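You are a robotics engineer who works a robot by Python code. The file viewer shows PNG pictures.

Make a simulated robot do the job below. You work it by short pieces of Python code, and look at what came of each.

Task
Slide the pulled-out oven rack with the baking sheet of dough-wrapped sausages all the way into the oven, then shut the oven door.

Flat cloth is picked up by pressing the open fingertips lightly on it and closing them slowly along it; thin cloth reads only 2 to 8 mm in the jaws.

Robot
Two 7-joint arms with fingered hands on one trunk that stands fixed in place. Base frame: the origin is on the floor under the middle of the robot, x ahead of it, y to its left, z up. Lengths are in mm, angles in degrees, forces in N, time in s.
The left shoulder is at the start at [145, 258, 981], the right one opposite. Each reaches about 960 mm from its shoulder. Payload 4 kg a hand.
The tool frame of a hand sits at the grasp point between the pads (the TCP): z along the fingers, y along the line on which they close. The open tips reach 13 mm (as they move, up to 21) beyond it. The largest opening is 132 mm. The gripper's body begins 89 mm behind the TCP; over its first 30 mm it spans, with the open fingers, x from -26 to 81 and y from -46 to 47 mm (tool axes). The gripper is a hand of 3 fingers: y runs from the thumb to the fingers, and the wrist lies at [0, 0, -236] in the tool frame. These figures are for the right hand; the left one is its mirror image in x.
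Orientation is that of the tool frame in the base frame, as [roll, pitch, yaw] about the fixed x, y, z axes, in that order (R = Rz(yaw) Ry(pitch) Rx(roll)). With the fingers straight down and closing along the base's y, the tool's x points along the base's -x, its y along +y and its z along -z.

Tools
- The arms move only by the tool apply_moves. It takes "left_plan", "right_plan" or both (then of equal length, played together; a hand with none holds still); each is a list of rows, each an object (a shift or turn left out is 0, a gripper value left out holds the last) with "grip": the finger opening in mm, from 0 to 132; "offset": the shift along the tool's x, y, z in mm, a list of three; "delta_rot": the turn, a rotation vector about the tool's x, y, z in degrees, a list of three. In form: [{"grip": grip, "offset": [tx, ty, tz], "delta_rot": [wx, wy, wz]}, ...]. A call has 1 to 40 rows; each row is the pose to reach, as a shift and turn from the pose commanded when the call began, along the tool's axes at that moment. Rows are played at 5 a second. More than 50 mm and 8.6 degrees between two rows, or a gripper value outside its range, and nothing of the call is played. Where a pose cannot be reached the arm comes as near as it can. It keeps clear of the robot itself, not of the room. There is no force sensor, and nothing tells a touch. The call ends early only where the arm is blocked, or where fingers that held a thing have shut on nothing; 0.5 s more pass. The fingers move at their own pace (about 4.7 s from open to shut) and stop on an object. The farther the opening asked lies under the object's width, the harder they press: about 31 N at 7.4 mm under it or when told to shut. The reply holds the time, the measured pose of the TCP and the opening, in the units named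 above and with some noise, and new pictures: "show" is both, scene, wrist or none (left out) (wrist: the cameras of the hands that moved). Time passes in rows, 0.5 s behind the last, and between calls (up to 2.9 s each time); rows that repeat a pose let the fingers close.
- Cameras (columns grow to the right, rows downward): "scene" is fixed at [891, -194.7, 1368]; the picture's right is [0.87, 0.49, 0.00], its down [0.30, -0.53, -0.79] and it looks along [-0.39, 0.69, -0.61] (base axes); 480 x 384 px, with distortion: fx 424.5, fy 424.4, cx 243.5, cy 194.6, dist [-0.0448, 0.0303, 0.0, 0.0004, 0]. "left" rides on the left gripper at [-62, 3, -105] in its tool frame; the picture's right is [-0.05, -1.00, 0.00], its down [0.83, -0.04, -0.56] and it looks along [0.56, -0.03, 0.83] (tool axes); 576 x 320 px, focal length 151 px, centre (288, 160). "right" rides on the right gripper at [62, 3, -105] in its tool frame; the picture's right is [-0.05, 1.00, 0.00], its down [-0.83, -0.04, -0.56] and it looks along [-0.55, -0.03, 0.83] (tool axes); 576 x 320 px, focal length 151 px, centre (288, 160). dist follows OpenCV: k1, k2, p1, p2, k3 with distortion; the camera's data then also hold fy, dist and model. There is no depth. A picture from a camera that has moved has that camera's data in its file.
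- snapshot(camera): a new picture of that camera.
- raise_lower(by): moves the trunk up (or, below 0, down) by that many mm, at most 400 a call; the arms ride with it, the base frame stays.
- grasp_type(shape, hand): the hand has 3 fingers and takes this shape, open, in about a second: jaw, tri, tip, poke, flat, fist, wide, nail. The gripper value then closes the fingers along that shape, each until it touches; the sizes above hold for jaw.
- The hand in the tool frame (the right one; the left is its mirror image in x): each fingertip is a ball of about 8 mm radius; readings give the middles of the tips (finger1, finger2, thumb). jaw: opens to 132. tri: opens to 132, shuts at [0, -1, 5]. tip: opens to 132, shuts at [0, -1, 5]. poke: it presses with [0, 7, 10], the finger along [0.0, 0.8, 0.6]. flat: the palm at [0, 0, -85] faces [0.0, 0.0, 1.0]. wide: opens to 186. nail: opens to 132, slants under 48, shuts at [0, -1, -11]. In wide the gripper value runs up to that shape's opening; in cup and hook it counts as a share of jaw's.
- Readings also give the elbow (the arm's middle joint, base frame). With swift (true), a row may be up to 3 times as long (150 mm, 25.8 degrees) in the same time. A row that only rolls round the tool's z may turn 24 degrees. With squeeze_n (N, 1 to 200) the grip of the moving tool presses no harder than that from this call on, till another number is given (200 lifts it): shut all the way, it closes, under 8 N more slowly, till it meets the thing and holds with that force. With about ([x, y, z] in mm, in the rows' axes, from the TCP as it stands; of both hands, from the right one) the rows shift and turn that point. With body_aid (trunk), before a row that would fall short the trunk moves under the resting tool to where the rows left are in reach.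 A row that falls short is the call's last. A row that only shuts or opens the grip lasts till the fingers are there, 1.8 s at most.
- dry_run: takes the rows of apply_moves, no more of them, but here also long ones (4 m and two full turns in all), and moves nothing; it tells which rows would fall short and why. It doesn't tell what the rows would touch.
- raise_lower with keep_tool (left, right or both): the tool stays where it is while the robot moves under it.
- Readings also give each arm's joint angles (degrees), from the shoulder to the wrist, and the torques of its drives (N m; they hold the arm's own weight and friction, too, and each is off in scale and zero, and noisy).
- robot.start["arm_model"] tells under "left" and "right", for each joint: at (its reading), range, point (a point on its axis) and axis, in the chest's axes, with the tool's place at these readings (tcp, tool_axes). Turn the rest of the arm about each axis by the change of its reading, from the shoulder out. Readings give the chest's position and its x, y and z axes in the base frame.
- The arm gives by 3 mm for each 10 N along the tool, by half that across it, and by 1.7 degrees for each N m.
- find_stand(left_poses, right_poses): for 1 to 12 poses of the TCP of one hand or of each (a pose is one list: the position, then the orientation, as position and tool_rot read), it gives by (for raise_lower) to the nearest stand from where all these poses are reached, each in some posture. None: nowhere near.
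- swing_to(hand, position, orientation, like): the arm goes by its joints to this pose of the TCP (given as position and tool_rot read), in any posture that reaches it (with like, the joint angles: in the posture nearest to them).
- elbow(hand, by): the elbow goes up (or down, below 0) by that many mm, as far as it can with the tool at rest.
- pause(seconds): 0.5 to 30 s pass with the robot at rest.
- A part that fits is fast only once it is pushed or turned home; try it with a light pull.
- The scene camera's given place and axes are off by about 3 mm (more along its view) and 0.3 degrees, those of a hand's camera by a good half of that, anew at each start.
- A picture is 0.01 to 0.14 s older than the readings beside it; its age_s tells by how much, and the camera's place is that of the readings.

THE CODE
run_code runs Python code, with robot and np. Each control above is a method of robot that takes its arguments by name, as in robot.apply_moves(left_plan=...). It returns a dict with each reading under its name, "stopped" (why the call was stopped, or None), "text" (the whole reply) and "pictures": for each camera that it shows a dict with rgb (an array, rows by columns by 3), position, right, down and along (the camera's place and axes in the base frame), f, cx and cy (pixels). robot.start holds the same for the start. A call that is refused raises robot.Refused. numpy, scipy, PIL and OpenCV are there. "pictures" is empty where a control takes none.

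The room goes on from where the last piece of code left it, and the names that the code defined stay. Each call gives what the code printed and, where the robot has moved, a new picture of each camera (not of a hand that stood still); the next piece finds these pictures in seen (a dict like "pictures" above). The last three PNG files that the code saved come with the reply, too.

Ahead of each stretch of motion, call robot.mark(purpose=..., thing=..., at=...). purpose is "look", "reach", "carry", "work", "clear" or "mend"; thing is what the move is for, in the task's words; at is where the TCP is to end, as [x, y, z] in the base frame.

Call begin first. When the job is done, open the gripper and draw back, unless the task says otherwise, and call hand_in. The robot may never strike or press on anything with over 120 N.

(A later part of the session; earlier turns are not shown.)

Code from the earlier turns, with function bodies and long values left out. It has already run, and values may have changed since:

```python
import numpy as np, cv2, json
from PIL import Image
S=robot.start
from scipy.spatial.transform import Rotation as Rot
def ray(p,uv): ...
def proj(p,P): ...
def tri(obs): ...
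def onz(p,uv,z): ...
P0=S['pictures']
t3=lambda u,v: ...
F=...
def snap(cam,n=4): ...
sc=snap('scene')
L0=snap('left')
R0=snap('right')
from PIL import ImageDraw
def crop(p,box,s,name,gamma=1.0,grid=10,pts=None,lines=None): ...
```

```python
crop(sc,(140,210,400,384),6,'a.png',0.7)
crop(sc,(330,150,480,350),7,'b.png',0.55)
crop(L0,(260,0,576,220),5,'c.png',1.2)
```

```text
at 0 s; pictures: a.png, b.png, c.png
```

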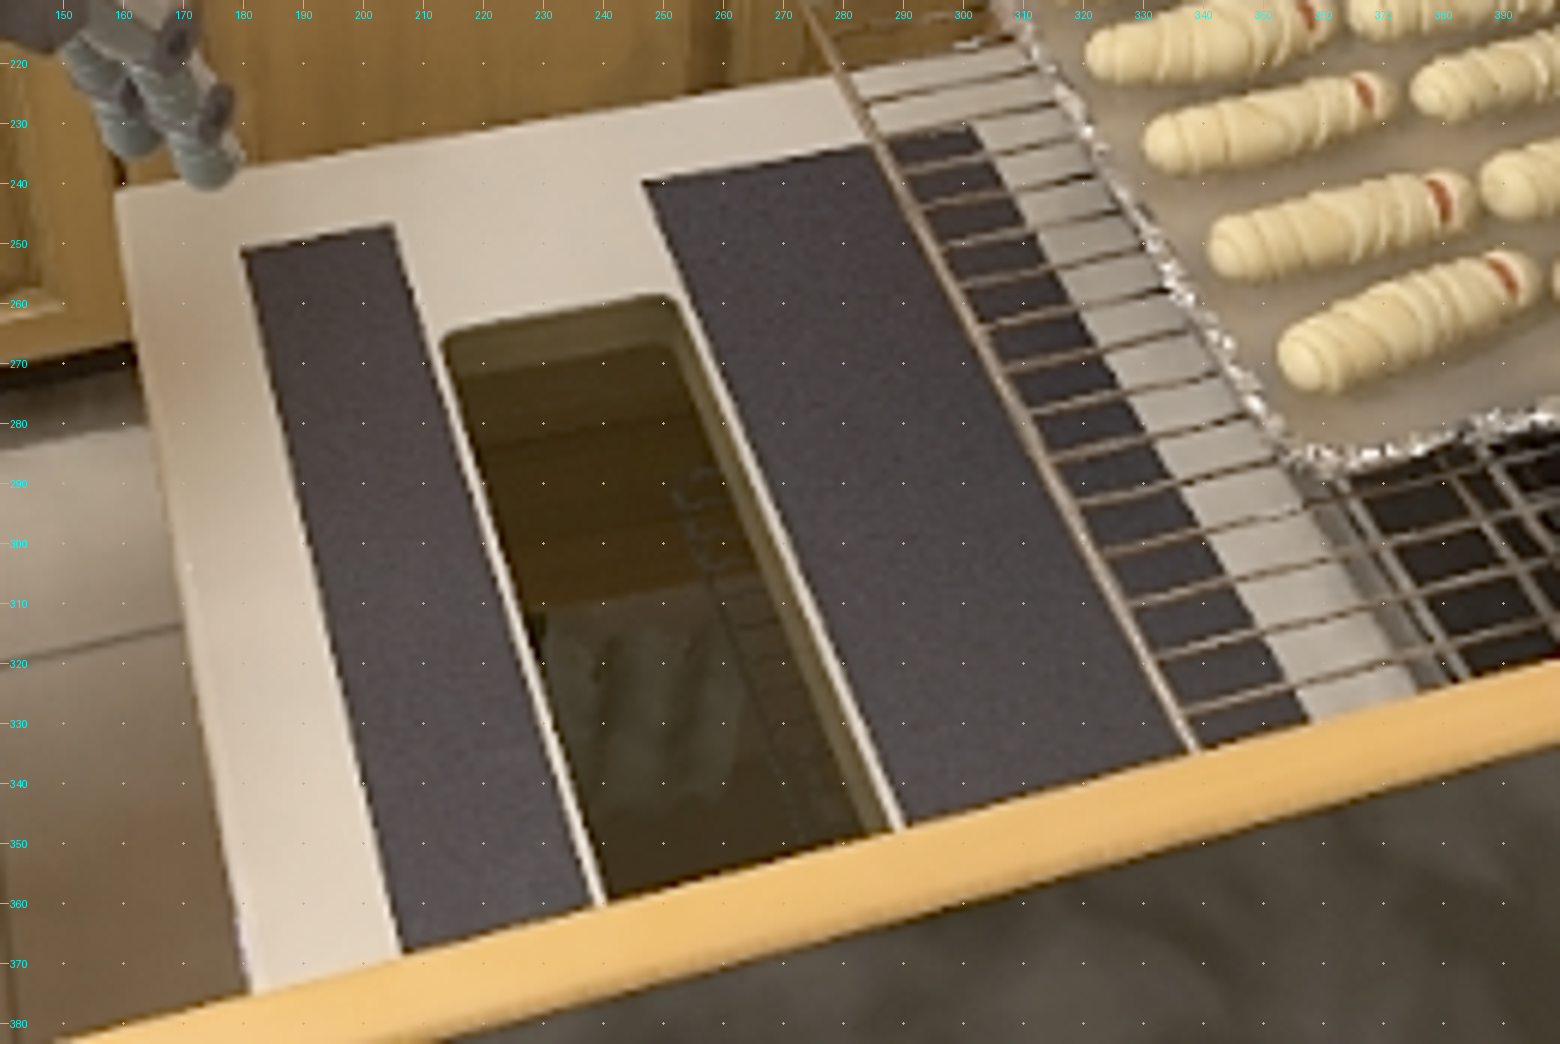

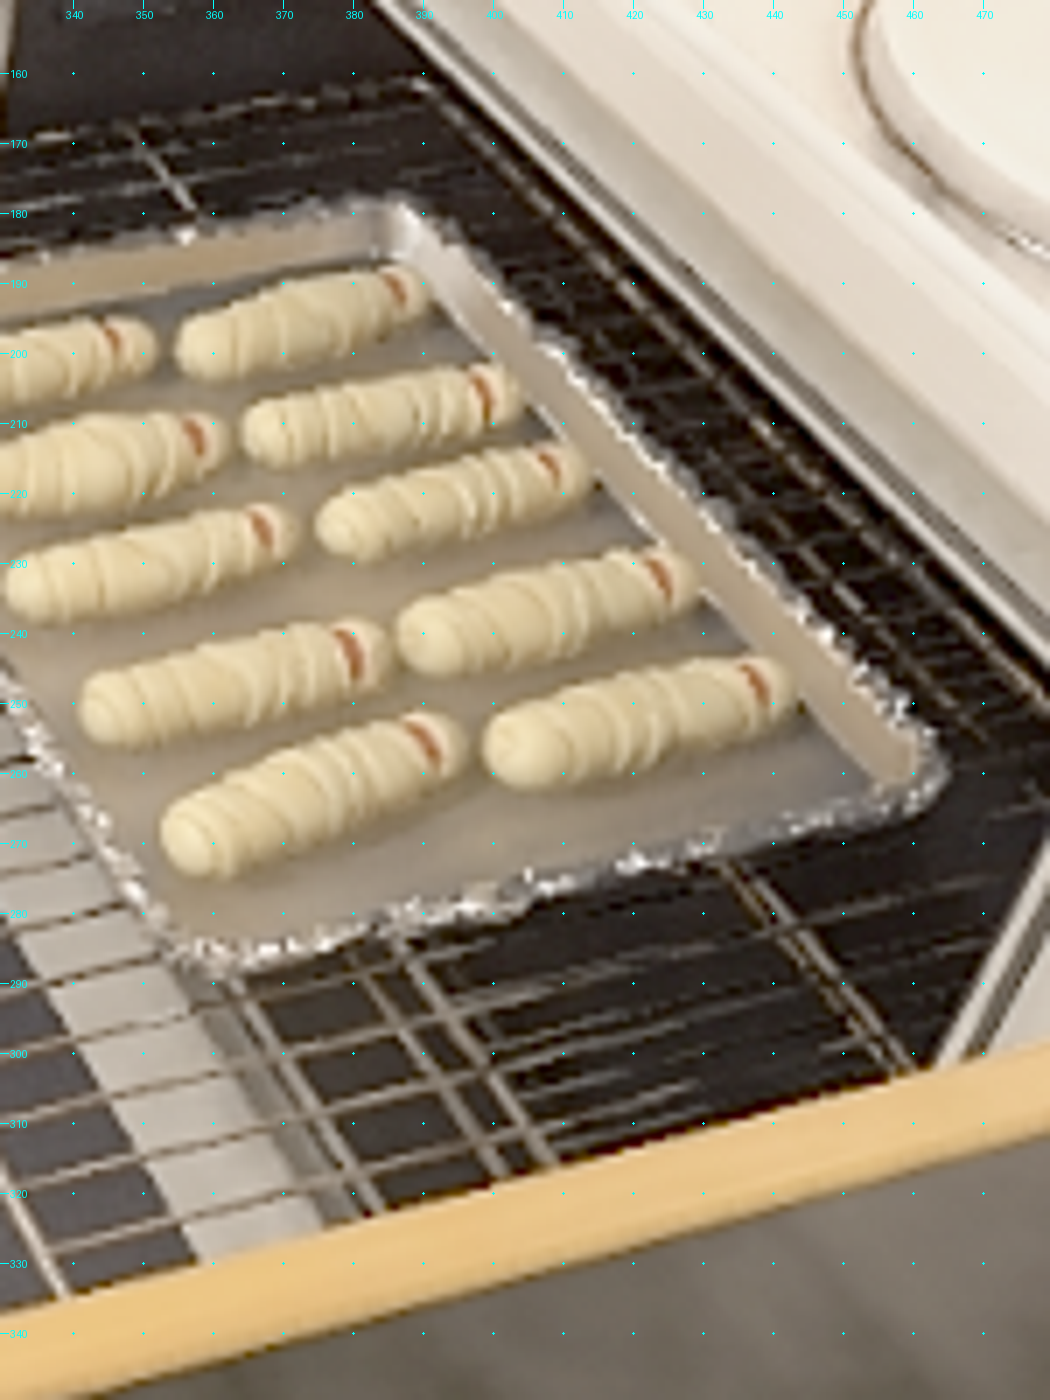

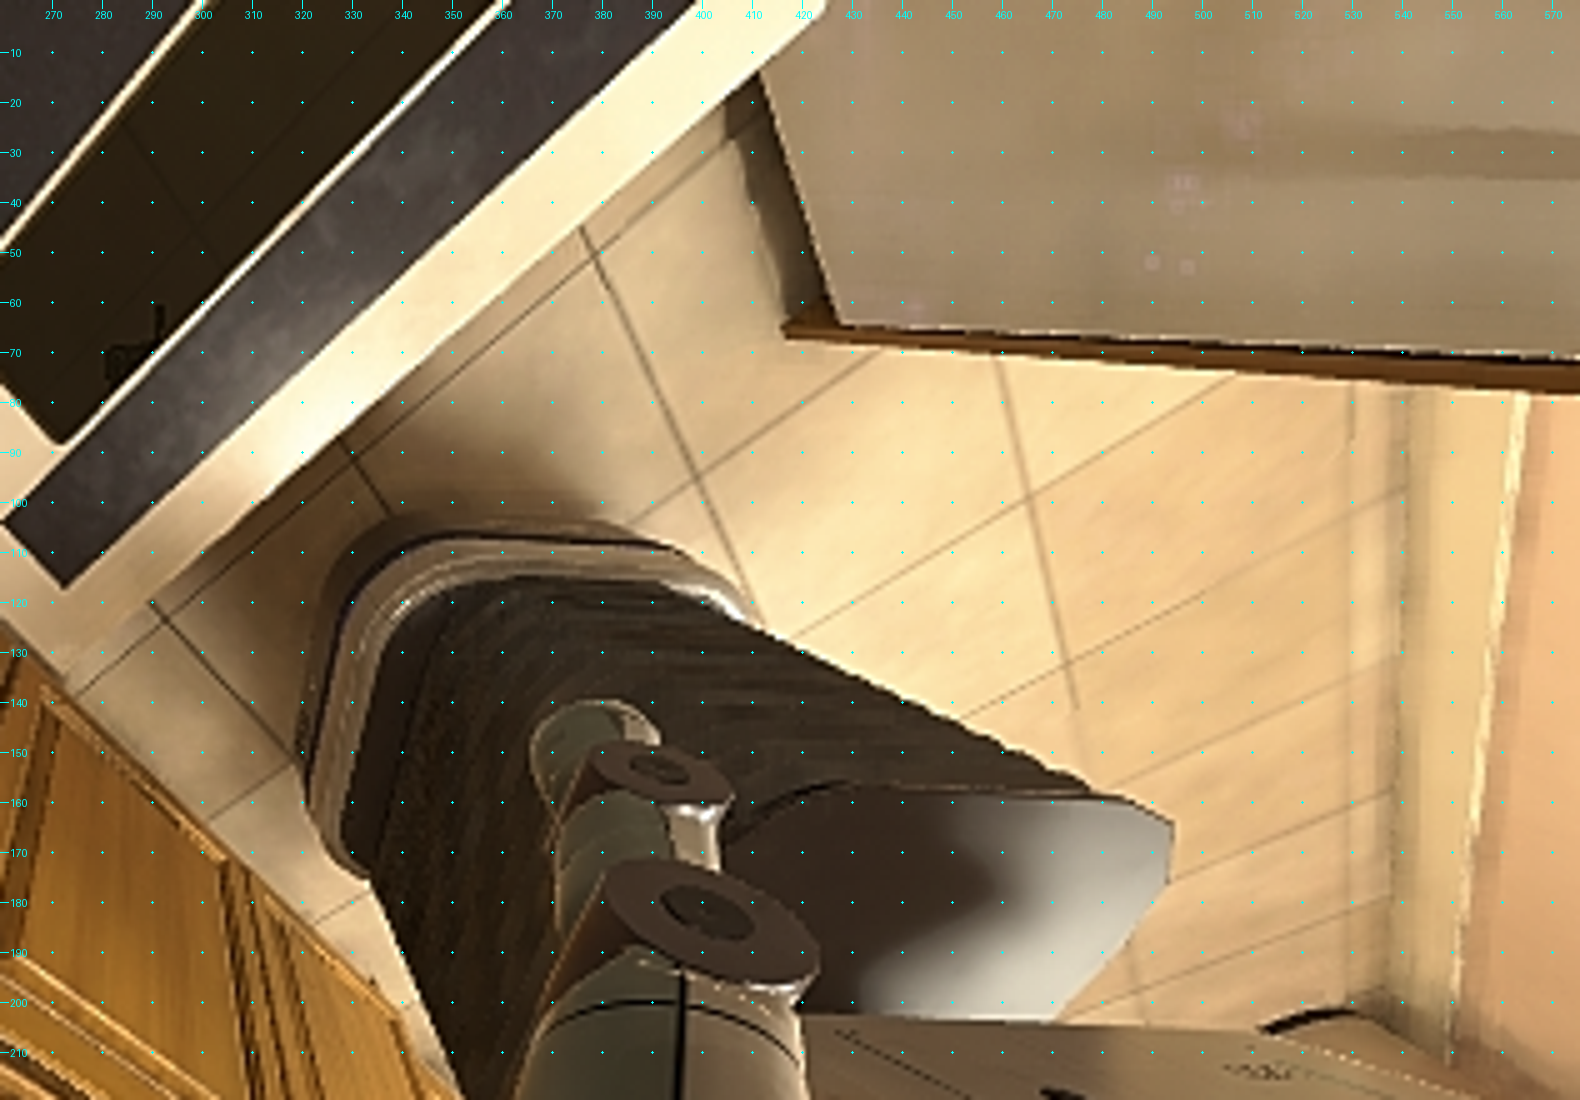

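```python
from scipy.optimize import least_squares
par0=dict(psi=45,zd=350,sl=0,ue=497,u1=559,u2=644,u3=787,u4=990,vL=334,vR=-426,bL=254,bR=-346,uF=1080,cL=240,cR=-330,ct=800,cb=390,uR=822,zR=610,rL=229)
keys=list(par0)
def W(psi,P):
    c,s=np.cos(np.radians(psi)),np.sin(np.radians(psi));P=np.array(P,float)
    return P@np.array([[c,s,0],[-s,c,0],[0,0,1]])
def geo(m):
    dz=lambda u:m['zd']+m['sl']*(1050-u)/550.
    Lv=lambda u,z:((u,-300,z),(u,200,z))
    G={}
    for k in('ue','u1','u2','u3','u4'):G[k]=Lv(m[k],dz(m[k]))
    for k in('vL','vR','bL','bR'):G[k]=((500,m[k],dz(500)),(1000,m[k],dz(1000)))
    G['rf']=Lv(m['uR'],m['zR']);G['rl']=((850,m['rL'],m['zR']),(1100,m['rL'],m['zR']))
    G['ct']=Lv(m['uF'],m['ct']);G['cb']=Lv(m['uF'],m['cb'])
    for k,v in(('cL','cL'),('cR','cR'),('oL','vL'),('oR','vR')):G[k]=((m['uF'],m[v],400),(m['uF'],m[v],800))
    return G
OBS=[('scene',sc,[('ue vL',158.6,241.3),('u1 bL',179.8,250.9),('u2 bL',205.1,246.7),('u3 bL',246.3,239.6),('u4 bL',301.4,230),('ue',181.5,374.5),('ue',170,313),('u1',206.6,368.3),('u2',238.7,360.6),('u3',290.4,347.3),('u4',358.3,329.6),('vL',250,226.3),('rf',338.4,334.5),('rf',300,261.5),('rf',280,223),('rl',300,175.5),('rl',388,161),('ct cL',338,106.2),('cL',327.3,186),('ct',399.6,164.5),('cR',463,301),('cR',479,270),('oL',329.5,86),('oL',316.8,186)]),
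('left',L0,[('ue vL',273,134.5),('u1 bL',272.3,117.5),('u2 bL',259.2,104),('u3 bL',234.8,77.8),('u4 bL',191.3,32.3),('ue vR',424.8,2.5),('ue',376,44.5),('u1',398,0),('rf',204,70.5),('rf',254.5,0),('rl',200,71),('rl',174,46.5),('rl',130,6),('cL cb',168,12.2),('oL',110,17.2),('oL',169,31),('vL',220,84)]),
('right',R0,[('ue vR',280,101.8),('u1 bR',302,100.6),('u2 bR',314.7,113.2),('u3 bR',335,133.1),('u4 bR',357.3,155.3),('u3 bL',484.7,3.8),('u4 bL',496.2,54),('ue',364,0),('u1',393,0),('vL',513,0),('vL',520.6,52),('vR',353,169),('rf',573,17),('rf',407,132.5),('cL cb',509.5,69.3),('oL',575,52),('oL',525,52.7),('oR',354,170),('oR',369.5,198),('ct',440,249.5),('ct',575,203.5)])]
def corr(p,c):
    q=dict(p);A=np.array([p['right'],p['down'],p['along']]).T
    A2=A@Rot.from_rotvec(np.radians(c[:3])).as_matrix()
    q['right'],q['down'],q['along']=A2.T;q['position']=p['position']+A@c[3:];return q
CI={'scene':0,'left':1,'right':2}
def res(x):
    m=dict(zip(keys,x));C=x[len(keys):].reshape(3,6);G=geo(m);r=[]
    for n,p,ob in OBS:
        q=corr(p,C[CI[n]])
        for ks,u,v in ob:
            o,d=ray(q,(u,v))
            for k in ks.split():
                A,B=W(m['psi'],G[k]);nn=np.cross(A-o,B-o);nn/=np.linalg.norm(nn)
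                r.append(nn@d*p['f']/(d@q['along'])/np.hypot(nn@q['right'],nn@q['down'])/0.4)
    r+=list((C/np.array([[.3,.3,.3,3,3,5],[.25,.25,.2,2,2,3],[.25,.25,.2,2,2,3]])).ravel())
    return np.array(r)
sol=least_squares(res,np.r_[[par0[k] for k in keys],np.zeros(18)])
sd=np.sqrt(np.diag(np.linalg.inv(sol.jac.T@sol.jac)))
M=dict(zip(keys,sol.x));CC=sol.x[len(keys):].reshape(3,6)
for k,s_ in zip(keys,sd):print(k,round(M[k],1),'+-',round(s_,1))
print(np.round(CC,2).tolist());print(sol.fun)
```

```text
psi 45.0 +- 0.1
zd 327.2 +- 6.1
sl 15.6 +- 2.2
ue 493.3 +- 2.3
u1 560.2 +- 2.2
u2 645.9 +- 2.4
u3 793.0 +- 2.7
u4 998.7 +- 3.8
vL 325.5 +- 4.5
vR -430.1 +- 3.0
bL 259.7 +- 4.2
bR -359.6 +- 2.8
uF 1067.6 +- 4.0
cL 257.3 +- 4.3
cR -367.3 +- 2.8
ct 811.3 +- 3.1
cb 361.9 +- 6.0
uR 826.9 +- 2.6
zR 586.3 +- 4.2
rL 246.0 +- 3.8
[[-0.29, 0.15, -0.0, 0.85, 2.68, 2.32], [-0.01, 0.29, 0.05, -0.16, 0.27, -2.52], [-0.2, 0.17, 0.07, -0.04, -0.72, -1.32]]
[ 1.6  0.4 -1.  -0.9 -0.4 -0.6 -1.2 -0.8 -0.7 -1.1  1.3 -0.7 -0.3  0.1 -0.9  0.3  0.3  0.3 -0.9 -0.9  0.3  0.  -2.2 -0.1  2.8  2.2 -0.3  0.3 -0.4
  0.7 -0.5  2.4 -0.6  0.7  0.4  0.2 -0.3  1.1  1.1  0.7 -1.1 -1.  -0.1  0.   1.4 -0.6  1.   0.7 -1.6 -1.4  0.2 -0.1  0.1 -0.9  0.6 -1.3  1.4  0.1
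 -0.   0.1  1.4 -0.2 -0.8  0.   1.7 -0.2 -0.8  0.4 -1.6  0.7 -0.3  0.7  0.4  0.2  0.6  0.  -0.2 -0.7 -1.6  0.2  2.6 -0.3 -0.1 -1.   0.5 -0.   0.3
  0.9  0.5 -0.   1.1  0.2 -0.1  0.1 -0.8 -0.8  0.7  0.3 -0.  -0.4 -0.4]
at 0 s; pictures: none, as the robot has not moved
```

```python
Wo=lambda P:W(45,P); Oo=lambda P:W(-45,P)
scC,LC,RC=corr(sc,CC[0]),corr(L0,CC[1]),corr(R0,CC[2])
def onax(p,uv,ax,val):
    o,d=ray(p,uv);o=Oo(o);d=Oo(d);return o+d*(val-o[ax])/d[ax]
def line2(obs,ax):
    # line along oven axis ax seen in several views
    idx=[i for i in range(3) if i!=ax];A=[];b=[]
    for p,uv in obs:
        o,d=ray(p,uv);o=Oo(o)[idx];d=Oo(d)[idx];n=np.array([-d[1],d[0]]);n/=np.linalg.norm(n);A.append(n);b.append(n@o)
    x=np.linalg.lstsq(np.array(A),np.array(b),rcond=None)[0];return x,np.array(A)@x-b
print('rack back L',onax(scC,(389.5,161.5),2,586),'front',onax(scC,(260,183),2,586))
for uv in[(298,196),(386,179),(466,260),(357,288)]:print('sheet',onax(scC,uv,2,612))
print('knob',Oo(tri([(scC,(274,132.5)),(LC,(120.3,90))])[0]))
print('left counter top edge',line2([(scC,(260,61)),(scC,(315,55.5)),(LC,t3(0,465)),(LC,t3(430,650))],0))
print('left counter bottom edge',line2([(scC,(260,72.5)),(scC,(315,66.5)),(LC,t3(0,380)),(LC,t3(430,610))],0))
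print('right counter top edge',line2([(scC,(181.5,374.8)),(scC,(463,301.5)),(RC,t3(0,400)),(RC,t3(470,610))],0))
print('cooktop corner',onax(scC,(318.7,74.5),1,328),onax(scC,(320,64),1,328))
for uv in[(318,150),(322,120),(330,107),(345,102),(375,103),(395,109)]:print('base',uv,onz(LC,uv,0),onz(LC,uv,100),onax(LC,uv,2,100))
for uv in[t3(200,955),t3(280,1005),t3(320,1070),t3(345,1140)]:print('baseS',onz(scC,uv,100),onz(scC,uv,150),onz(scC,uv,200))
print('col corner',tri([(scC,t3(115,738)),(LC,(424,156.5))]))
G=geo(M);lines=[(Wo(a),Wo(b),'lime') for a,b in G.values()]
crop(scC,(0,0,480,384),3,'a.png',0.6,20,lines=lines)
crop(LC,(0,0,576,320),3,'b.png',0.6,20,lines=lines)
```

```text
rack back L [1282.5  241.7  586. ] front [828.4 240.6 586. ]
sheet [903.9 117.3 612. ]
sheet [1194.2  124.6  612. ]
sheet [1206.9 -229.   612. ]
sheet [ 909.3 -234.7  612. ]
knob [928.1 406.4 659.4]
left counter top edge (array([407.3, 908.8]), array([ 0.2, -0.2, -0.2,  0.2]))
left counter bottom edge (array([450. , 856.3]), array([ 1.1,  0.2,  5.2, -6.5]))
right counter top edge (array([-505.5,  909.3]), array([ 0.5, -0.5, -1.5,  1.5]))
cooktop corner [1028.8  328.   881.3] [1029.2  328.   913. ]
base (318, 150) [-153.1  227.9    0. ] [-96.6 254.5 100. ] [111.6 248.3 100. ]
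base (322, 120) [101.2 240.8   0. ] [134.2 266.1 100. ] [283.1  93.3 100. ]
base (330, 107) [196.7 201.6   0. ] [221.  230.5 100. ] [319.3   6.7 100. ]
base (345, 102) [235.7 105.2   0. ] [256.4 143.  100. ] [282.4 -80.2 100. ]
base (375, 103) [ 240.6 -104.5    0. ] [260.8 -47.4 100. ] [ 150.9 -217.9  100. ]
base (395, 109) [ 208.3 -261.7    0. ] [ 231.5 -190.1  100. ] [  29.2 -298.1  100. ]
baseS [-103.3  290.6  100. ] [-64.  271.4 150. ] [-24.6 252.3 200. ]
baseS [ 29.1 288.4 100. ] [ 63.2 269.3 150. ] [ 97.3 250.2 200. ]
baseS [126.8 250.3 100. ] [157.1 232.7 150. ] [187.3 215.1 200. ]
baseS [206.5 203.3 100. ] [233.6 187.6 150. ] [260.7 171.8 200. ]
col corner (array([250.3, 132.1, 755.7]), [16.8, 16.8])
at 0 s; pictures: a.png, b.png
```

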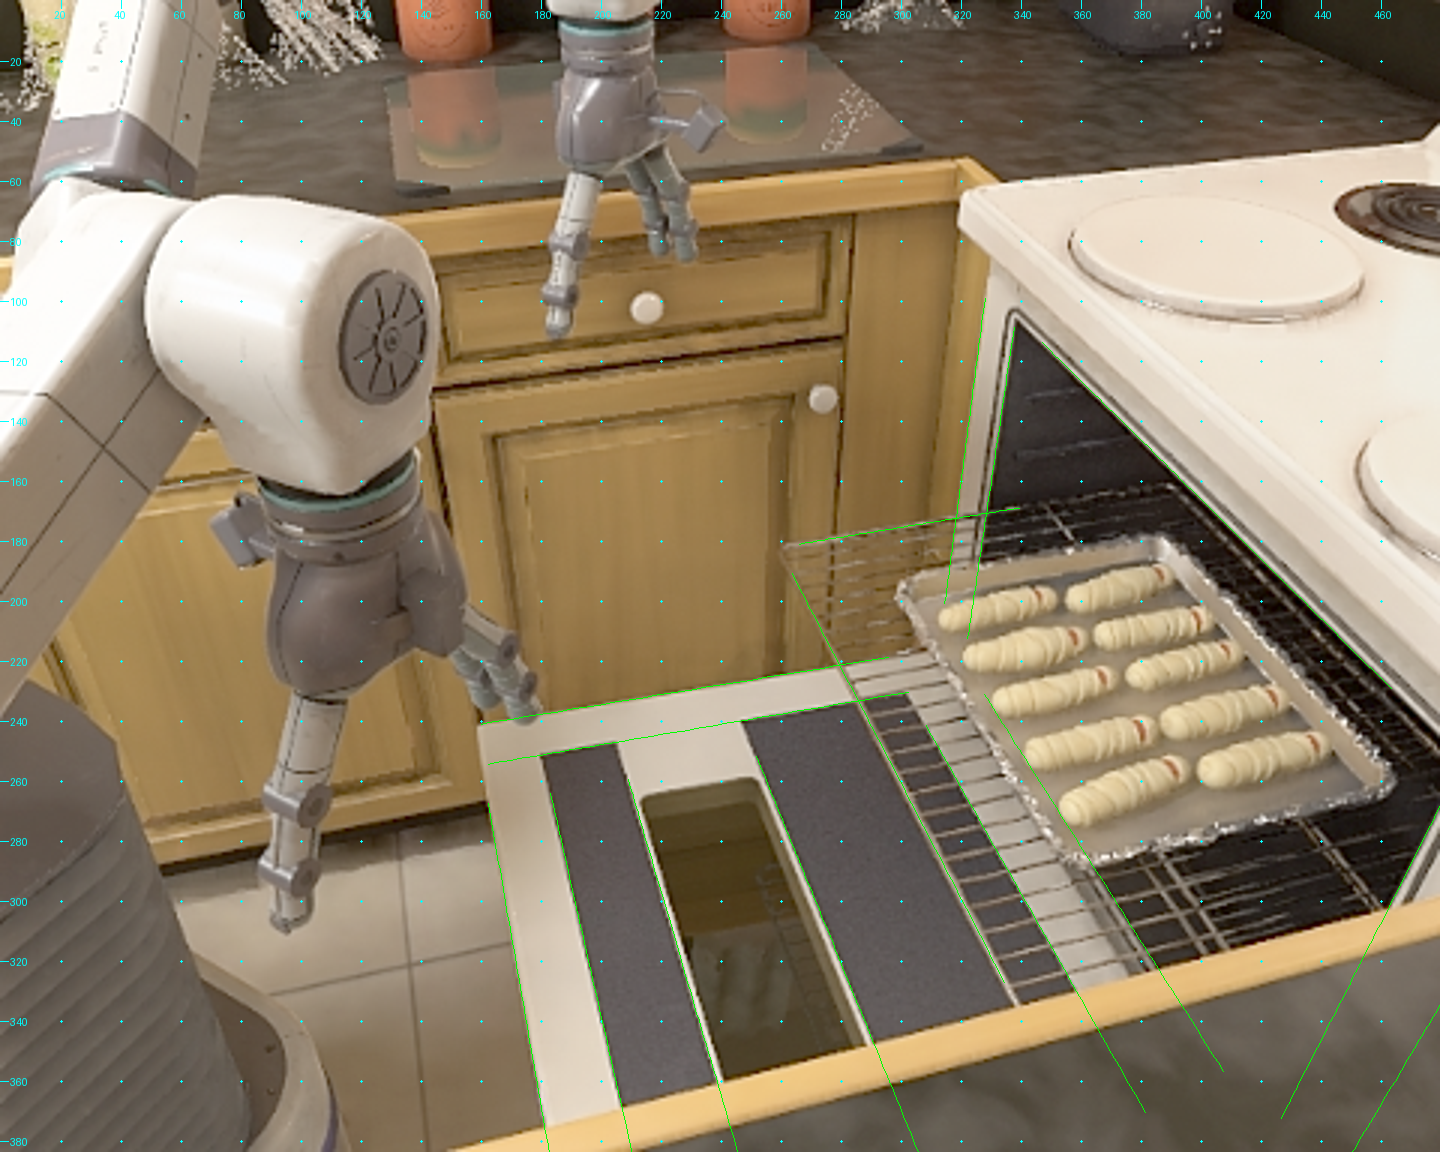

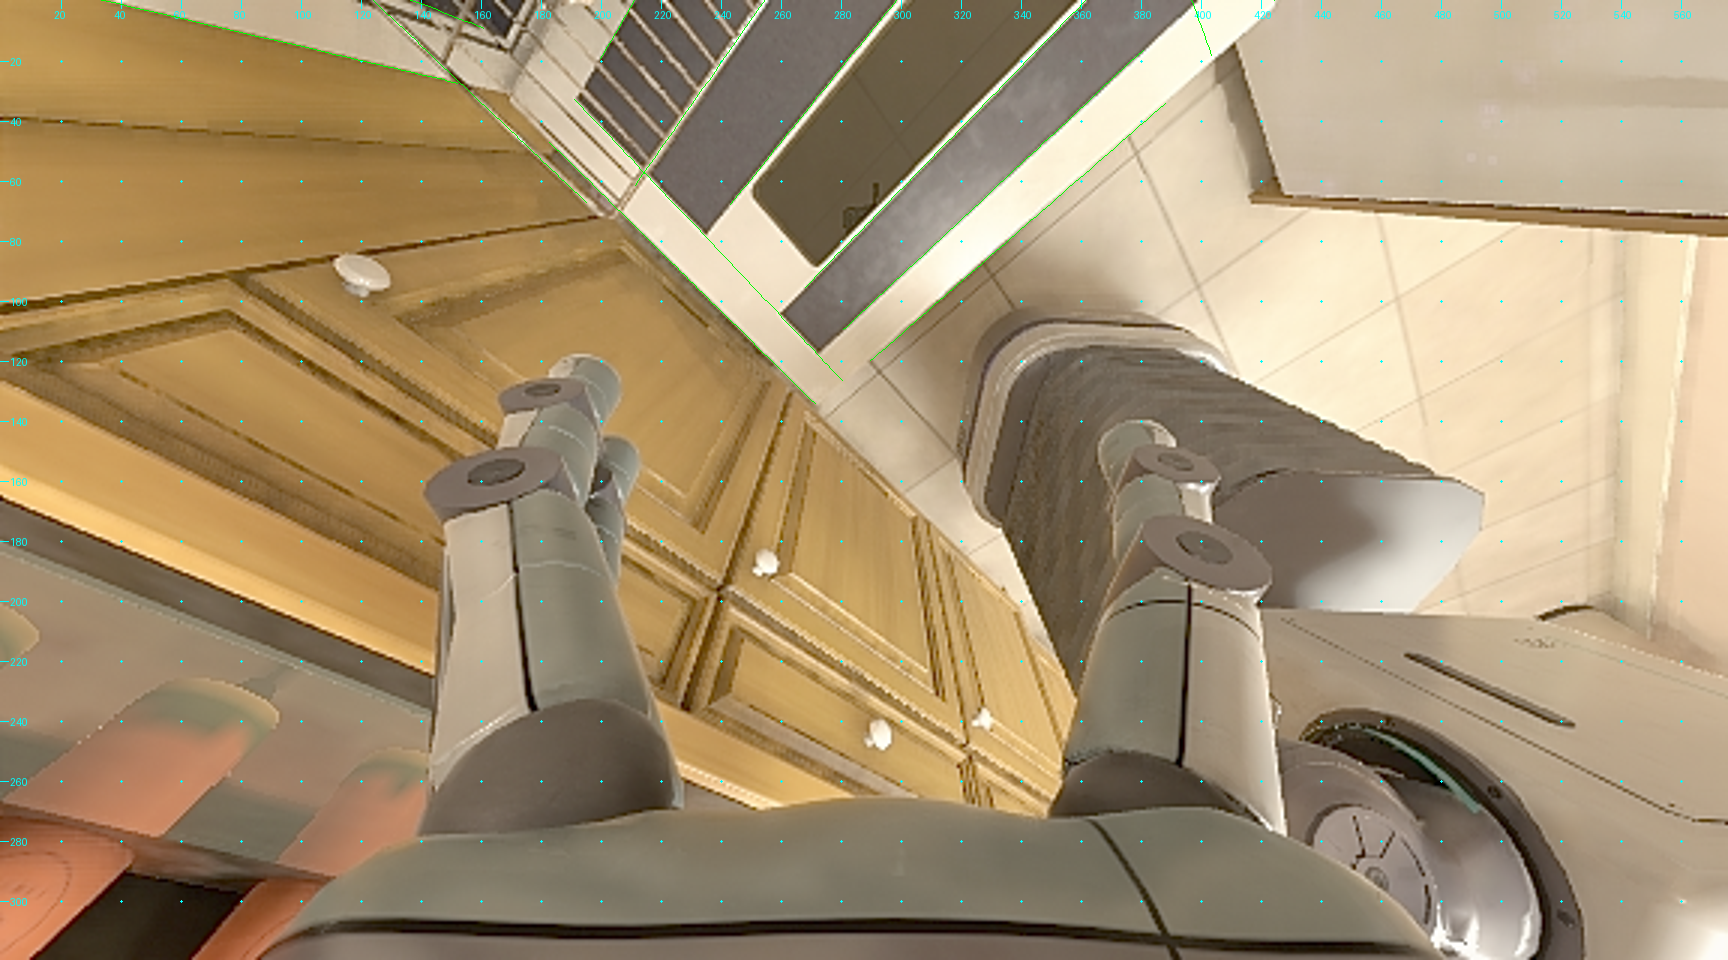

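```python
AM=S['arm_model']['left'];AT=np.array(AM['at']);RG=np.array(AM['range']);PT=np.array(AM['point']);AX=np.array(AM['axis']);AX/=np.linalg.norm(AX,axis=1)[:,None]
st=S
def chest(s): return np.array(s['chest position']),np.array(s['chest axes']).T
def fk(q,ch):
    c,C=ch;R=np.eye(3);t=np.zeros(3);pts=[]
    Rs=Rot.from_rotvec(AX*np.radians(np.array(q)-AT)[:,None]).as_matrix()
    for i in range(7):
        pts.append(R@PT[i]+t)
        t=t+R@(PT[i]-Rs[i]@PT[i]);R=R@Rs[i]
    p=R@np.array(AM['tcp'])+t;T=R@np.array(AM['tool_axes']).T
    return c+C@p,C@T,np.array(pts)@C.T+c
print(fk(AT,chest(S)))
def ik(p,R,q0,ch,w=0.02):
    def f(q):
        a,B,_=fk(q,ch);return np.r_[a-p,300*Rot.from_matrix(B@R.T).as_rotvec(),w*(q-q0)]
    s=least_squares(f,np.clip(q0,RG[:,0]+1.1,RG[:,1]-1.1),bounds=(RG[:,0]+1,RG[:,1]-1));return s.x,np.linalg.norm(s.fun[:6])
RO=Rot.from_euler('z',45,degrees=True).as_matrix()
def ori(pitch,yaw=0,roll=0):
    # fingers along +u, pitched down; roll 0: two fingers on top, thumb below
    B=np.array([[0,1,0],[0,0,1],[1,0,0]],float).T
    return RO@Rot.from_euler('ZY',[yaw,pitch],degrees=True).as_matrix()@B@Rot.from_euler('z',roll,degrees=True).as_matrix()
rpy=lambda R:Rot.from_matrix(R).as_euler('xyz',degrees=True)
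mat=lambda e:Rot.from_euler('xyz',e,degrees=True).as_matrix()
R_start=mat(S['left_tool_rot'])
for roll in(0,180):print(roll,np.degrees(Rot.from_matrix(R_start.T@ori(25,0,roll)).magnitude()))
from scipy.spatial.transform import Slerp
def rows_from(p0,R0_,poses,grips=None):
    out=[]
    for i,(p,R) in enumerate(poses):
        r={'offset':(R0_.T@(p-p0)).tolist(),'delta_rot':np.degrees(Rot.from_matrix(R0_.T@R).as_rotvec()).tolist()}
        if grips is not None and grips[i] is not None:r['grip']=float(grips[i])
        out.append(r)
    return out
p_start=np.array(S['left_position'])
poses=[(Wo([760,-40,620]),ori(25)),(Wo([827,-40,586]),ori(25)),(Wo([1110,-40,586]),ori(25))]
r=robot.dry_run(left_plan=rows_from(p_start,R_start,poses));print(r)
print(robot.find_stand(left_poses=[list(p)+list(rpy(R)) for p,R in poses]))
```

```text
(array([392.4, 510.3, 983.9]), array([[-1., -0.,  0.],
       [-0.,  1.,  0.],
       [-0.,  0., -1.]]), array([[ 144.5,  184.4,  981.8],
       [ 144.5,  257.9,  981.8],
       [  98.1,  326. , 1041.7],
       [  17.7,  497.2, 1189.2],
       [ 131.5,  538.3, 1212.8],
       [ 391.4,  510. , 1220.2],
       [ 391.6,  510.1, 1165.2]]))
0 77.64539836958635
180 142.2063859201506
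{'stopped': None, 'text': 'left hand would fall short: row 3 (row 3: joint 1, 2 at its end (1 is at the shoulder); short by 8.0 mm and 0.0 degrees; another posture of the arm reaches the last pose; with body_aid the robot looks for a place from which the rows are in reach)\nleft fingertips at the last pose, as now bent (base frame): [[846.0, 772.0, 653.0], [829.0, 789.0, 653.0], [792.0, 736.0, 519.0]]', 'left hand would fall short': 'row 3 (row 3: joint 1, 2 at its end (1 is at the shoulder); short by 8.0 mm and 0.0 degrees; another posture of the arm reaches the last pose; with body_aid the robot looks for a place from which the rows are in reach)', 'left fingertips at the last pose, as now bent (base frame)': [[846.0, 772.0, 653.0], [829.0, 789.0, 653.0], [792.0, 736.0, 519.0]], 'pictures': {}}
{'stopped': None, 'text': 'by: 0.0', 'by': 0.0, 'pictures': {}}
at 0 s; pictures: scene
```

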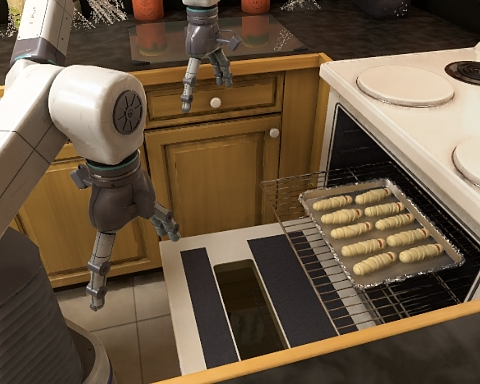

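```python
ch=chest(S)
rng=np.random.default_rng(0)
def postures(p,R,ch,n=40):
    out=[]
    for i in range(n):
        q0=rng.uniform(RG[:,0],RG[:,1]);q,e=ik(p,R,q0,ch,0.005)
        if e<1 and all(np.abs(q-o).max()>12 for o in out):out.append(q)
    return sorted(out,key=lambda q:q[2])
for nm,P,R in[('A',[750,-30,625],ori(25)),('B',[1100,-30,586],ori(25)),('C',[545,130,275],ori(0,-15)),('D',[975,130,830],ori(60))]:
    print(nm)
    for q in postures(Wo(P),R,ch,50):print(q,Oo(fk(q,ch)[2][3]))
```

```text
A
[ 111.3   81.8 -144.5  125.4  -13.5  -84.1  135.1] [566.4 270.1 952.9]
[  92.2   83.4 -124.3  125.2  -14.9  -83.8  132.5] [558.6 279.1 941.1]
[  76.    83.9 -107.4  125.   -15.8  -83.5  130.8] [553.4 284.5 933.7]
[ 57.9  83.8 -88.7 124.9 -16.6 -83.2 129.1] [547.8 289.7 925.8]
[ 29.9  82.1 -59.2 124.6 -18.4 -82.5 125.6] [536.1 299.1 910.1]
[ -5.4  46.7  -9.3 122.  -33.4 -71.2  93.3] [392.9 316.3 760.7]
[ -3.5  24.   -0.5 121.  -39.8 -61.2  74.1] [299.2 260.2 692.4]
[  2.7  -3.   10.1 120.5 -43.2 -47.7  49.4] [207.8 139.1 654.7]
[ -36.   131.2   11.2  124.8 -163.    83.1  -30.5] [ 613.3  107.5 1068.2]
[  -6.5   42.4   12.3  131.   163.    70.2 -108.8] [379.3 316.  754.3]
[ 10.9 -22.   19.8 120.8 -40.8 -38.5  27.6] [169.6  29.1 664.7]
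[   1.6   -2.7   27.8  131.   163.    48.9 -153.3] [209.  153.7 657.4]
[-65.   98.8  31.6 125.5 -13.2 -84.2 135.8] [568.3 267.7 955.8]
[ 131.5  -16.2  146.   131.4   19.5  -60.4 -133.1] [ 458.4 -203.9 1055.2]
B
[ 108.1   47.7 -134.5   42.9 -154.5   27.5  -62.8] [622.1  76.6 933.4]
[  96.7   54.8 -128.9   48.5    1.8  -30.2  138.7] [612.  125.3 897.9]
[ 103.7   51.2 -121.3   43.6 -158.3   28.6  -70. ] [620.1  95.1 922.9]
[  87.8   56.3 -110.7   47.8   -1.3  -30.8  129.4] [604.  137.1 876.9]
[  96.1   54.4 -103.    44.5 -163.    29.8  -79.1] [615.2 115.2 905.9]
[ 76.5  55.8 -88.2  46.9  -5.5 -31.1 118.6] [592.3 144.7 849.8]
[ 59.2  47.7 -45.7  44.8 -15.7 -30.1  96.3] [563.5 135.4 793.4]
[ 54.6  31.1  -4.5  42.  -30.2 -25.8  68.5] [530.4  79.6 745.4]
[ 56.2  25.3   8.1  41.2 -35.4 -23.6  58.9] [522.8  53.2 739.2]
[ 59.3  19.4  22.1  40.3 -41.1 -20.9  48. ] [517.6  22.4 739.5]
[ 65.7  12.6  41.3  39.3 -48.2 -16.8  32.4] [516.6 -18.5 752.1]
[ 71.4   8.9  55.7  38.8 -52.1 -13.7  19.7] [520.5 -44.7 769.5]
[ 81.2   6.2  76.6  38.8 -52.3  -9.7  -4.2] [533.  -73.3 805.7]
[ 99.2   9.8 109.8  44.5 -16.9 -11.  -79.3] [569.3 -81.1 885.7]
C
[  20.7   16.5 -132.2   10.   -18.   -94.4 -167. ] [307.3 162.4 651.5]
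[ 23.6  22.4 -93.8  35.6 122.5  99.1 -10.1] [350.9 155.4 655.8]
[ 19.5  23.1 -81.7  37.4 111.4  96.5 -12.3] [342.8 170.2 658. ]
[ 12.9  21.9 -61.9  38.7  93.9  91.1 -14.1] [320.6 186.7 659.8]
[  7.3  17.1 -40.3  37.9  74.   84.6 -13.1] [289.2 189.3 658.6]
[  5.2   9.9 -18.7  34.5  52.   79.5  -8.7] [260.9 172.  654.1]
[ 6.5  4.7 -3.2 30.4 35.3 77.9 -4.2] [251.1 150.6 649.7]
[ 8.9  1.5  9.2 26.1 21.9 78.2 -0.5] [251.9 132.5 646.3]
[  11.6   11.2   15.    10.6 -163.   -84.9 -167. ] [306.4 163.2 651.7]
[12.8 -0.8 24.6 20.3  5.7 80.2  3.1] [262.3 114.3 643.1]
[21.1  2.8 33.2  3.  -3.1 88.4  4.1] [313.6  98.6 642.4]
[ 20.2   0.7  52.9   7.  -22.8  86.7   5.4] [301.7 104.5 642. ]
[  26.    -5.8  115.5   38.6   94.4  -88.3 -147.4] [277.7  78.2 640.8]
[  23.7    2.7  146.     3.  -116.    90.3    5.4] [287.6 124.9 643.6]
[  33.4    2.   146.    36.6   63.7  -97.7 -150.1] [324.8  81.2 643.1]
D
[ 153.7   95.7 -122.    93.8   65.9  -75.9   45.2] [528.9 317.5 964.5]
[ 133.9   93.2  -98.    73.1 -106.9   73.4 -154.8] [534.4 312.3 981.7]
[ 116.6   93.2  -82.    73.  -105.7   72.5 -154.6] [533.9 312.8 986.7]
[106.2  95.1 -78.5  94.   69.6 -72.1  46.8] [526.3 320.7 988. ]
[  0.1 146.  -47.9  85.3   8.8  24.7 161.2] [ 523.8  136.9 1218.1]
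[ 70.6  97.5 -47.   94.3  73.3 -68.1  48.1] [ 524.   321.2 1012.4]
[  3.4 142.1 -45.1  82.6  -5.1  26.3 171. ] [ 523.2  161.3 1211.5]
[  73.2   94.6  -42.7   72.9 -101.7   69.7 -153.9] [ 532.4  313.5 1003.4]
[  10.7  133.   -37.6   77.5  -33.4   32.7 -171. ] [ 522.7  212.1 1187.2]
[  20.3  120.7  -27.9   74.   -60.8   43.8 -158.2] [ 523.6  264.6 1140.4]
[  52.    97.8  -26.5   72.7  -96.8   66.3 -153.3] [ 530.7  312.6 1023.5]
[ 16.1 129.6 -26.2  94.2 108.5 -35.5  47.5] [ 516.2  231.  1181.6]
[ 24.4 120.5 -24.7  94.7  96.4 -44.3  50.7] [ 516.   271.8 1143. ]
[  27.7  112.3  -22.8   73.   -75.4   52.  -154.4] [ 525.4  290.2 1101. ]
[  46.5   53.9   19.3   89.5   31.6 -100.    24.2] [553.6 207.7 815.4]
[  63.4   35.5   28.3   84.5    4.5 -105.     4.9] [567.3  93.9 791.5]
[  80.9   20.3   43.3   79.   -24.5 -100.   -14.6] [574.9 -14.4 830. ]
[ 71.9  26.8  53.5  86.9 163.  104.  155.3] [570.2  43.4 799.1]
[ 92.7  13.3  55.4  76.2 -41.9 -92.7 -24.5] [575.7 -64.8 879.1]
[-34.7  84.7  65.7  93.8  66.7 -75.2  45.5] [528.3 318.4 969.1]
[ -39.1   86.7   75.4   73.1 -107.5   73.8 -154.9] [534.6 312.1 979.4]
[-46.9  85.   76.8  93.9  67.6 -74.2  45.9] [527.7 319.3 975.2]
[109.5   5.7  82.6  93.4 118.4  80.1 126. ] [ 566.7 -109.9  958.2]
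[129.6   6.6  96.7  72.6 -89.2 -62.1 -37.9] [ 562.5  -98.4 1066.7]
[129.7   4.7  98.5  94.5 101.5  62.4 119.4] [ 556.1 -107.8 1066.8]
[150.5  10.7 114.1  94.6  81.6  42.6 118.7] [ 541.7  -47.7 1165.7]
[169.   22.8 125.6  92.   48.9  26.7 133.3] [ 528.7   55.9 1218.7]
at 0 s; pictures: none, as the robot has not moved
```

```python
def show_swing(qa,qb,ch,n=11):
    pa=fk(qa,ch)[0];pb=fk(qb,ch)[0];d=(pb-pa)/np.linalg.norm(pb-pa)
    for t in np.linspace(0,1,n):
        q=qa+(qb-qa)*t;p,R,pts=fk(q,ch)
        print(round(t,1),'tcp',Oo(p),'z',np.round(Oo(R[:,2]),2).tolist(),'wr',Oo(pts[5]),'el',Oo(pts[3]),'dev',round(np.linalg.norm(np.cross(p-pa,d))))
for P,R,q0 in[([750,-20,660],ori(30,-5),[30,60,-35,110,-25,-65,100]),([750,-20,660],ori(30,-5),[10,30,0,110,-35,-55,70]),([750,-20,660],ori(30,-5,180),[30,60,-35,110,-25,-65,-80]),([750,-20,660],ori(30,-5,180),[10,30,0,110,-35,-55,-110])]:
    q,e=ik(Wo(P),R,np.array(q0,float),ch);print(q,e);show_swing(AT,q,ch)
```

```text
[ 23.8  96.6 -52.6 132.3 -11.6 -73.  128.7] 0.010191988003148559
0.0 tcp [638.3  83.4 983.9] z [0.0, -0.0, -1.0] wr [ 637.4   83.9 1220.2] el [ 364.1  339.  1189.2] dev 0
0.1 tcp [666.   16.8 942.1] z [0.05, -0.2, -0.98] wr [ 654.8   65.1 1173.2] el [ 393.4  334.5 1181.3] dev 51
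0.2 tcp [685.9 -45.7 908.6] z [0.08, -0.4, -0.91] wr [ 665.9   48.4 1124.5] el [ 421.   329.6 1170.2] dev 101
0.3 tcp [702.7 -98.8 882.2] z [0.14, -0.56, -0.82] wr [ 670.6   34.  1075. ] el [ 446.4  324.7 1155.9] dev 143
0.4 tcp [ 719.7 -138.3  859.6] z [0.21, -0.68, -0.7] wr [ 669.    21.9 1025.7] el [ 469.3  320.1 1138.8] dev 174
0.5 tcp [ 738.3 -161.2  836.6] z [0.33, -0.73, -0.6] wr [661.4  12.3 977.4] el [ 489.3  315.9 1119.1] dev 190
0.6 tcp [ 757.  -165.9  809.6] z [0.46, -0.72, -0.51] wr [648.    5.1 930.9] el [ 506.2  312.3 1097.1] dev 188
0.7 tcp [ 772.1 -152.1  776.5] z [0.6, -0.64, -0.47] wr [629.3   0.3 887.1] el [ 519.8  309.5 1073.4] dev 167
0.8 tcp [ 778.7 -121.1  737.9] z [0.73, -0.5, -0.46] wr [605.6  -2.4 846.6] el [ 529.8  307.7 1048.2] dev 127
0.9 tcp [772.3 -75.6 697.2] z [0.82, -0.31, -0.48] wr [577.7  -3.2 810.1] el [ 536.1  306.9 1022.1] dev 70
1.0 tcp [750. -20. 660.] z [0.86, -0.08, -0.5] wr [546.1  -2.2 778.2] el [538.6 307.3 995.6] dev 0
[ -6.6  28.3   5.2 129.9 -24.5 -63.8  63.8] 0.00424340767567636
0.0 tcp [638.3  83.4 983.9] z [0.0, -0.0, -1.0] wr [ 637.4   83.9 1220.2] el [ 364.1  339.  1189.2] dev 0
0.1 tcp [656.7 -24.2 934.3] z [-0.0, -0.24, -0.97] wr [ 657.4   33.3 1163.5] el [ 429.1  331.3 1161.6] dev 88
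0.2 tcp [ 649.9 -125.7  902.1] z [-0.06, -0.5, -0.86] wr [ 664.    -7.6 1106.3] el [ 483.   321.1 1119.3] dev 177
0.3 tcp [ 634.4 -210.4  891.7] z [-0.11, -0.73, -0.68] wr [ 660.7  -38.4 1051.6] el [ 521.9  310.5 1064.9] dev 259
0.4 tcp [ 627.7 -270.6  898.5] z [-0.1, -0.9, -0.43] wr [ 650.6  -59.  1001.1] el [ 543.4  301.3 1002.3] dev 319
0.5 tcp [ 641.2 -301.8  910. ] z [0.02, -0.98, -0.19] wr [636.6 -70.  955.5] el [545.9 294.5 936.1] dev 349
0.6 tcp [ 676.3 -301.6  910.3] z [0.23, -0.97, -0.02] wr [620.8 -71.9 914.2] el [529.3 290.5 871.3] dev 345
0.7 tcp [ 723.1 -269.6  885.6] z [0.5, -0.86, 0.04] wr [604.3 -65.6 876.5] el [494.6 288.9 812.5] dev 307
0.8 tcp [ 763.8 -207.8  830.5] z [0.75, -0.66, -0.05] wr [586.9 -51.4 841.5] el [444.3 288.5 764. ] dev 235
0.9 tcp [ 778.  -121.5  750.3] z [0.89, -0.39, -0.25] wr [568.  -30.1 808.7] el [381.7 287.8 729.2] dev 132
1.0 tcp [750. -20. 660.] z [0.86, -0.08, -0.5] wr [546.1  -2.2 778.2] el [311.1 284.7 710.1] dev 0
[ 23.8  96.6 -52.6 132.3 -11.6 -73.  -51.3] 0.010191468711179303
0.0 tcp [638.3  83.4 983.9] z [0.0, -0.0, -1.0] wr [ 637.4   83.9 1220.2] el [ 364.1  339.  1189.2] dev 0
0.1 tcp [666.   16.8 942.1] z [0.05, -0.2, -0.98] wr [ 654.8   65.1 1173.2] el [ 393.4  334.5 1181.3] dev 51
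0.2 tcp [685.9 -45.6 908.6] z [0.08, -0.4, -0.91] wr [ 665.9   48.4 1124.5] el [ 421.   329.6 1170.2] dev 101
0.3 tcp [702.7 -98.7 882.1] z [0.14, -0.56, -0.82] wr [ 670.6   34.  1075. ] el [ 446.4  324.7 1155.9] dev 143
0.4 tcp [ 719.7 -138.2  859.5] z [0.21, -0.68, -0.7] wr [ 669.    22.  1025.7] el [ 469.3  320.1 1138.8] dev 174
0.5 tcp [ 738.3 -161.1  836.5] z [0.33, -0.73, -0.6] wr [661.4  12.4 977.4] el [ 489.3  315.9 1119.1] dev 190
0.6 tcp [ 756.9 -165.8  809.5] z [0.46, -0.72, -0.51] wr [648.    5.2 930.9] el [ 506.2  312.3 1097.2] dev 188
0.7 tcp [ 772.1 -152.   776.4] z [0.6, -0.64, -0.47] wr [629.3   0.4 887.1] el [ 519.8  309.5 1073.4] dev 167
0.8 tcp [ 778.7 -121.   737.8] z [0.73, -0.5, -0.46] wr [605.6  -2.3 846.6] el [ 529.8  307.7 1048.3] dev 127
0.9 tcp [772.3 -75.6 697.2] z [0.82, -0.31, -0.48] wr [577.7  -3.1 810.1] el [ 536.1  307.  1022.2] dev 70
1.0 tcp [750. -20. 660.] z [0.86, -0.08, -0.5] wr [546.1  -2.1 778.1] el [538.6 307.3 995.7] dev 0
[  -6.6   28.3    5.2  129.9  -24.5  -63.7 -116.2] 0.004245126284813762
0.0 tcp [638.3  83.4 983.9] z [0.0, -0.0, -1.0] wr [ 637.4   83.9 1220.2] el [ 364.1  339.  1189.2] dev 0
0.1 tcp [656.7 -24.2 934.3] z [-0.0, -0.24, -0.97] wr [ 657.4   33.3 1163.5] el [ 429.2  331.3 1161.6] dev 88
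0.2 tcp [ 649.9 -125.7  902.1] z [-0.06, -0.5, -0.86] wr [ 664.    -7.6 1106.3] el [ 483.   321.1 1119.3] dev 177
0.3 tcp [ 634.4 -210.3  891.6] z [-0.11, -0.73, -0.68] wr [ 660.7  -38.4 1051.6] el [ 522.   310.5 1064.9] dev 259
0.4 tcp [ 627.6 -270.6  898.4] z [-0.1, -0.9, -0.43] wr [ 650.6  -59.  1001.1] el [ 543.4  301.3 1002.3] dev 319
0.5 tcp [ 641.1 -301.8  909.9] z [0.02, -0.98, -0.19] wr [636.6 -70.  955.5] el [545.9 294.5 936.1] dev 349
0.6 tcp [ 676.2 -301.6  910.2] z [0.23, -0.97, -0.02] wr [620.8 -71.9 914.2] el [529.2 290.5 871.3] dev 345
0.7 tcp [ 723.  -269.6  885.5] z [0.5, -0.86, 0.04] wr [604.3 -65.5 876.5] el [494.6 288.9 812.5] dev 307
0.8 tcp [ 763.7 -207.8  830.5] z [0.75, -0.66, -0.05] wr [586.9 -51.4 841.5] el [444.3 288.6 764. ] dev 235
0.9 tcp [ 777.9 -121.6  750.3] z [0.89, -0.39, -0.25] wr [568.  -30.  808.6] el [381.7 287.9 729.2] dev 132
1.0 tcp [750. -20. 660.] z [0.86, -0.08, -0.5] wr [546.1  -2.1 778.2] el [311.  284.8 710.1] dev 0
at 0 s; pictures: none, as the robot has not moved
```

```python
for uv in[(375,115),(355,116),(345,120),(338,126),(333,140),(328,165)]:print(onz(LC,uv,150),Oo(onz(LC,uv,150)))
for z in (255,280):
  for v,yaw in[(-53,0),(-53,-20),(-100,-30),(-150,-30),(0,0),(50,0),(50,25),(100,0),(100,-15)]:
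    P=Wo([540,v,z]);R=ori(0,yaw,180)
    r=robot.find_stand(left_poses=[list(P)+list(rpy(R))])
    print(z,v,yaw,Oo(P-236*R[:,2]),r['text'])
```

```text
[200.4 -46.  150. ] [ 109.2 -174.2  150. ]
[187.4  77.  150. ] [186.9 -78.  150. ]
[158.7 132.8 150. ] [206.1 -18.3 150. ]
[116.9 167.7 150. ] [201.2  35.9 150. ]
[ 15.6 177.9 150. ] [136.8 114.7 150. ]
[-195.5  169.3  150. ] [-18.5 258.  150. ]
255 -53 0 [304. -53. 255.] by: None
255 -53 -20 [318.2  27.7 255. ] by: None
255 -100 -30 [335.6  18.  255. ] by: None
255 -150 -30 [335.6 -32.  255. ] by: None
255 0 0 [304.  -0. 255.] by: None
255 50 0 [304.  50. 255.] by: None
255 50 25 [326.1 -49.7 255. ] by: None
255 100 0 [304. 100. 255.] by: None
255 100 -15 [312.  161.1 255. ] by: None
280 -53 0 [304. -53. 280.] by: None
280 -53 -20 [318.2  27.7 280. ] by: None
280 -100 -30 [335.6  18.  280. ] by: None
280 -150 -30 [335.6 -32.  280. ] by: None
280 0 0 [304.  -0. 280.] by: None
280 50 0 [304.  50. 280.] by: None
280 50 25 [326.1 -49.7 280. ] by: None
280 100 0 [304. 100. 280.] by: None
280 100 -15 [312.  161.1 280. ] by: None
at 0 s; pictures: scene
```

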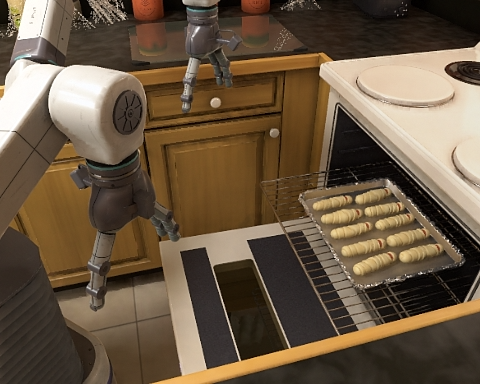

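```python
import time
t0=time.time()
for z,pitch in ((280,15),(280,30),(320,0),(320,15),(360,0),(255,30)):
  for v,yaw in[(-53,0),(100,0),(100,-30),(0,-45)]:
    P=Wo([540,v,z]);R=ori(pitch,yaw,180)
    r=robot.find_stand(left_poses=[list(P)+list(rpy(R))])
    print(z,pitch,v,yaw,Oo(P-236*R[:,2]),r['text'])
print(time.time()-t0)
for v,yaw in[(100,-15),(-53,0)]:
    poses=[(Wo([760,-40,620]),ori(25,0,180)),(Wo([540,v,450]),ori(25,yaw,180)),(Wo([540,v,290]),ori(0,yaw,180))]
    print(robot.dry_run(left_plan=rows_from(p_start,R_start,poses))['text'])
```

```text
280 15 -53 0 [312.  -53.  341.1] by: 0.0
280 15 100 0 [312.  100.  341.1] by: 0.0
280 15 100 -30 [342.6 214.  341.1] by: 0.0
280 15 0 -45 [378.8 161.2 341.1] by: 0.0
280 30 -53 0 [335.6 -53.  398. ] by: 0.0
280 30 100 0 [335.6 100.  398. ] by: 0.0
280 30 100 -30 [363.  202.2 398. ] by: 0.0
280 30 0 -45 [395.5 144.5 398. ] by: 0.0
320 0 -53 0 [304. -53. 320.] by: 0.0
320 0 100 0 [304. 100. 320.] by: 0.0
320 0 100 -30 [335.6 218.  320. ] by: 0.0
320 0 0 -45 [373.1 166.9 320. ] by: 0.0
320 15 -53 0 [312.  -53.  381.1] by: 0.0
320 15 100 0 [312.  100.  381.1] by: 0.0
320 15 100 -30 [342.6 214.  381.1] by: 0.0
320 15 0 -45 [378.8 161.2 381.1] by: 0.0
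360 0 -53 0 [304. -53. 360.] by: 0.0
360 0 100 0 [304. 100. 360.] by: 0.0
360 0 100 -30 [335.6 218.  360. ] by: 0.0
360 0 0 -45 [373.1 166.9 360. ] by: 0.0
255 30 -53 0 [335.6 -53.  373. ] by: 0.0
255 30 100 0 [335.6 100.  373. ] by: 0.0
255 30 100 -30 [363.  202.2 373. ] by: 0.0
255 30 0 -45 [395.5 144.5 373. ] by: 0.0
2.923381805419922
every row is in reach
left fingertips at the last pose, as now bent (base frame): [[307.0, 465.0, 219.0], [319.0, 444.0, 219.0], [313.0, 454.0, 368.0]]
left hand would fall short: row 3 (row 3: the arm would meet the robot's body; short by 16.0 mm and 2.0 degrees; no clear posture reaches the last pose from here; it does with the tool turned by [-8.0, 8.0, -11.0] degrees about the base axes; with body_aid the robot looks for a place from which the rows are in reach)
left fingertips at the last pose, as now bent (base frame): [[412.0, 356.0, 219.0], [429.0, 339.0, 219.0], [420.0, 346.0, 368.0]]
at 0 s; pictures: scene
```

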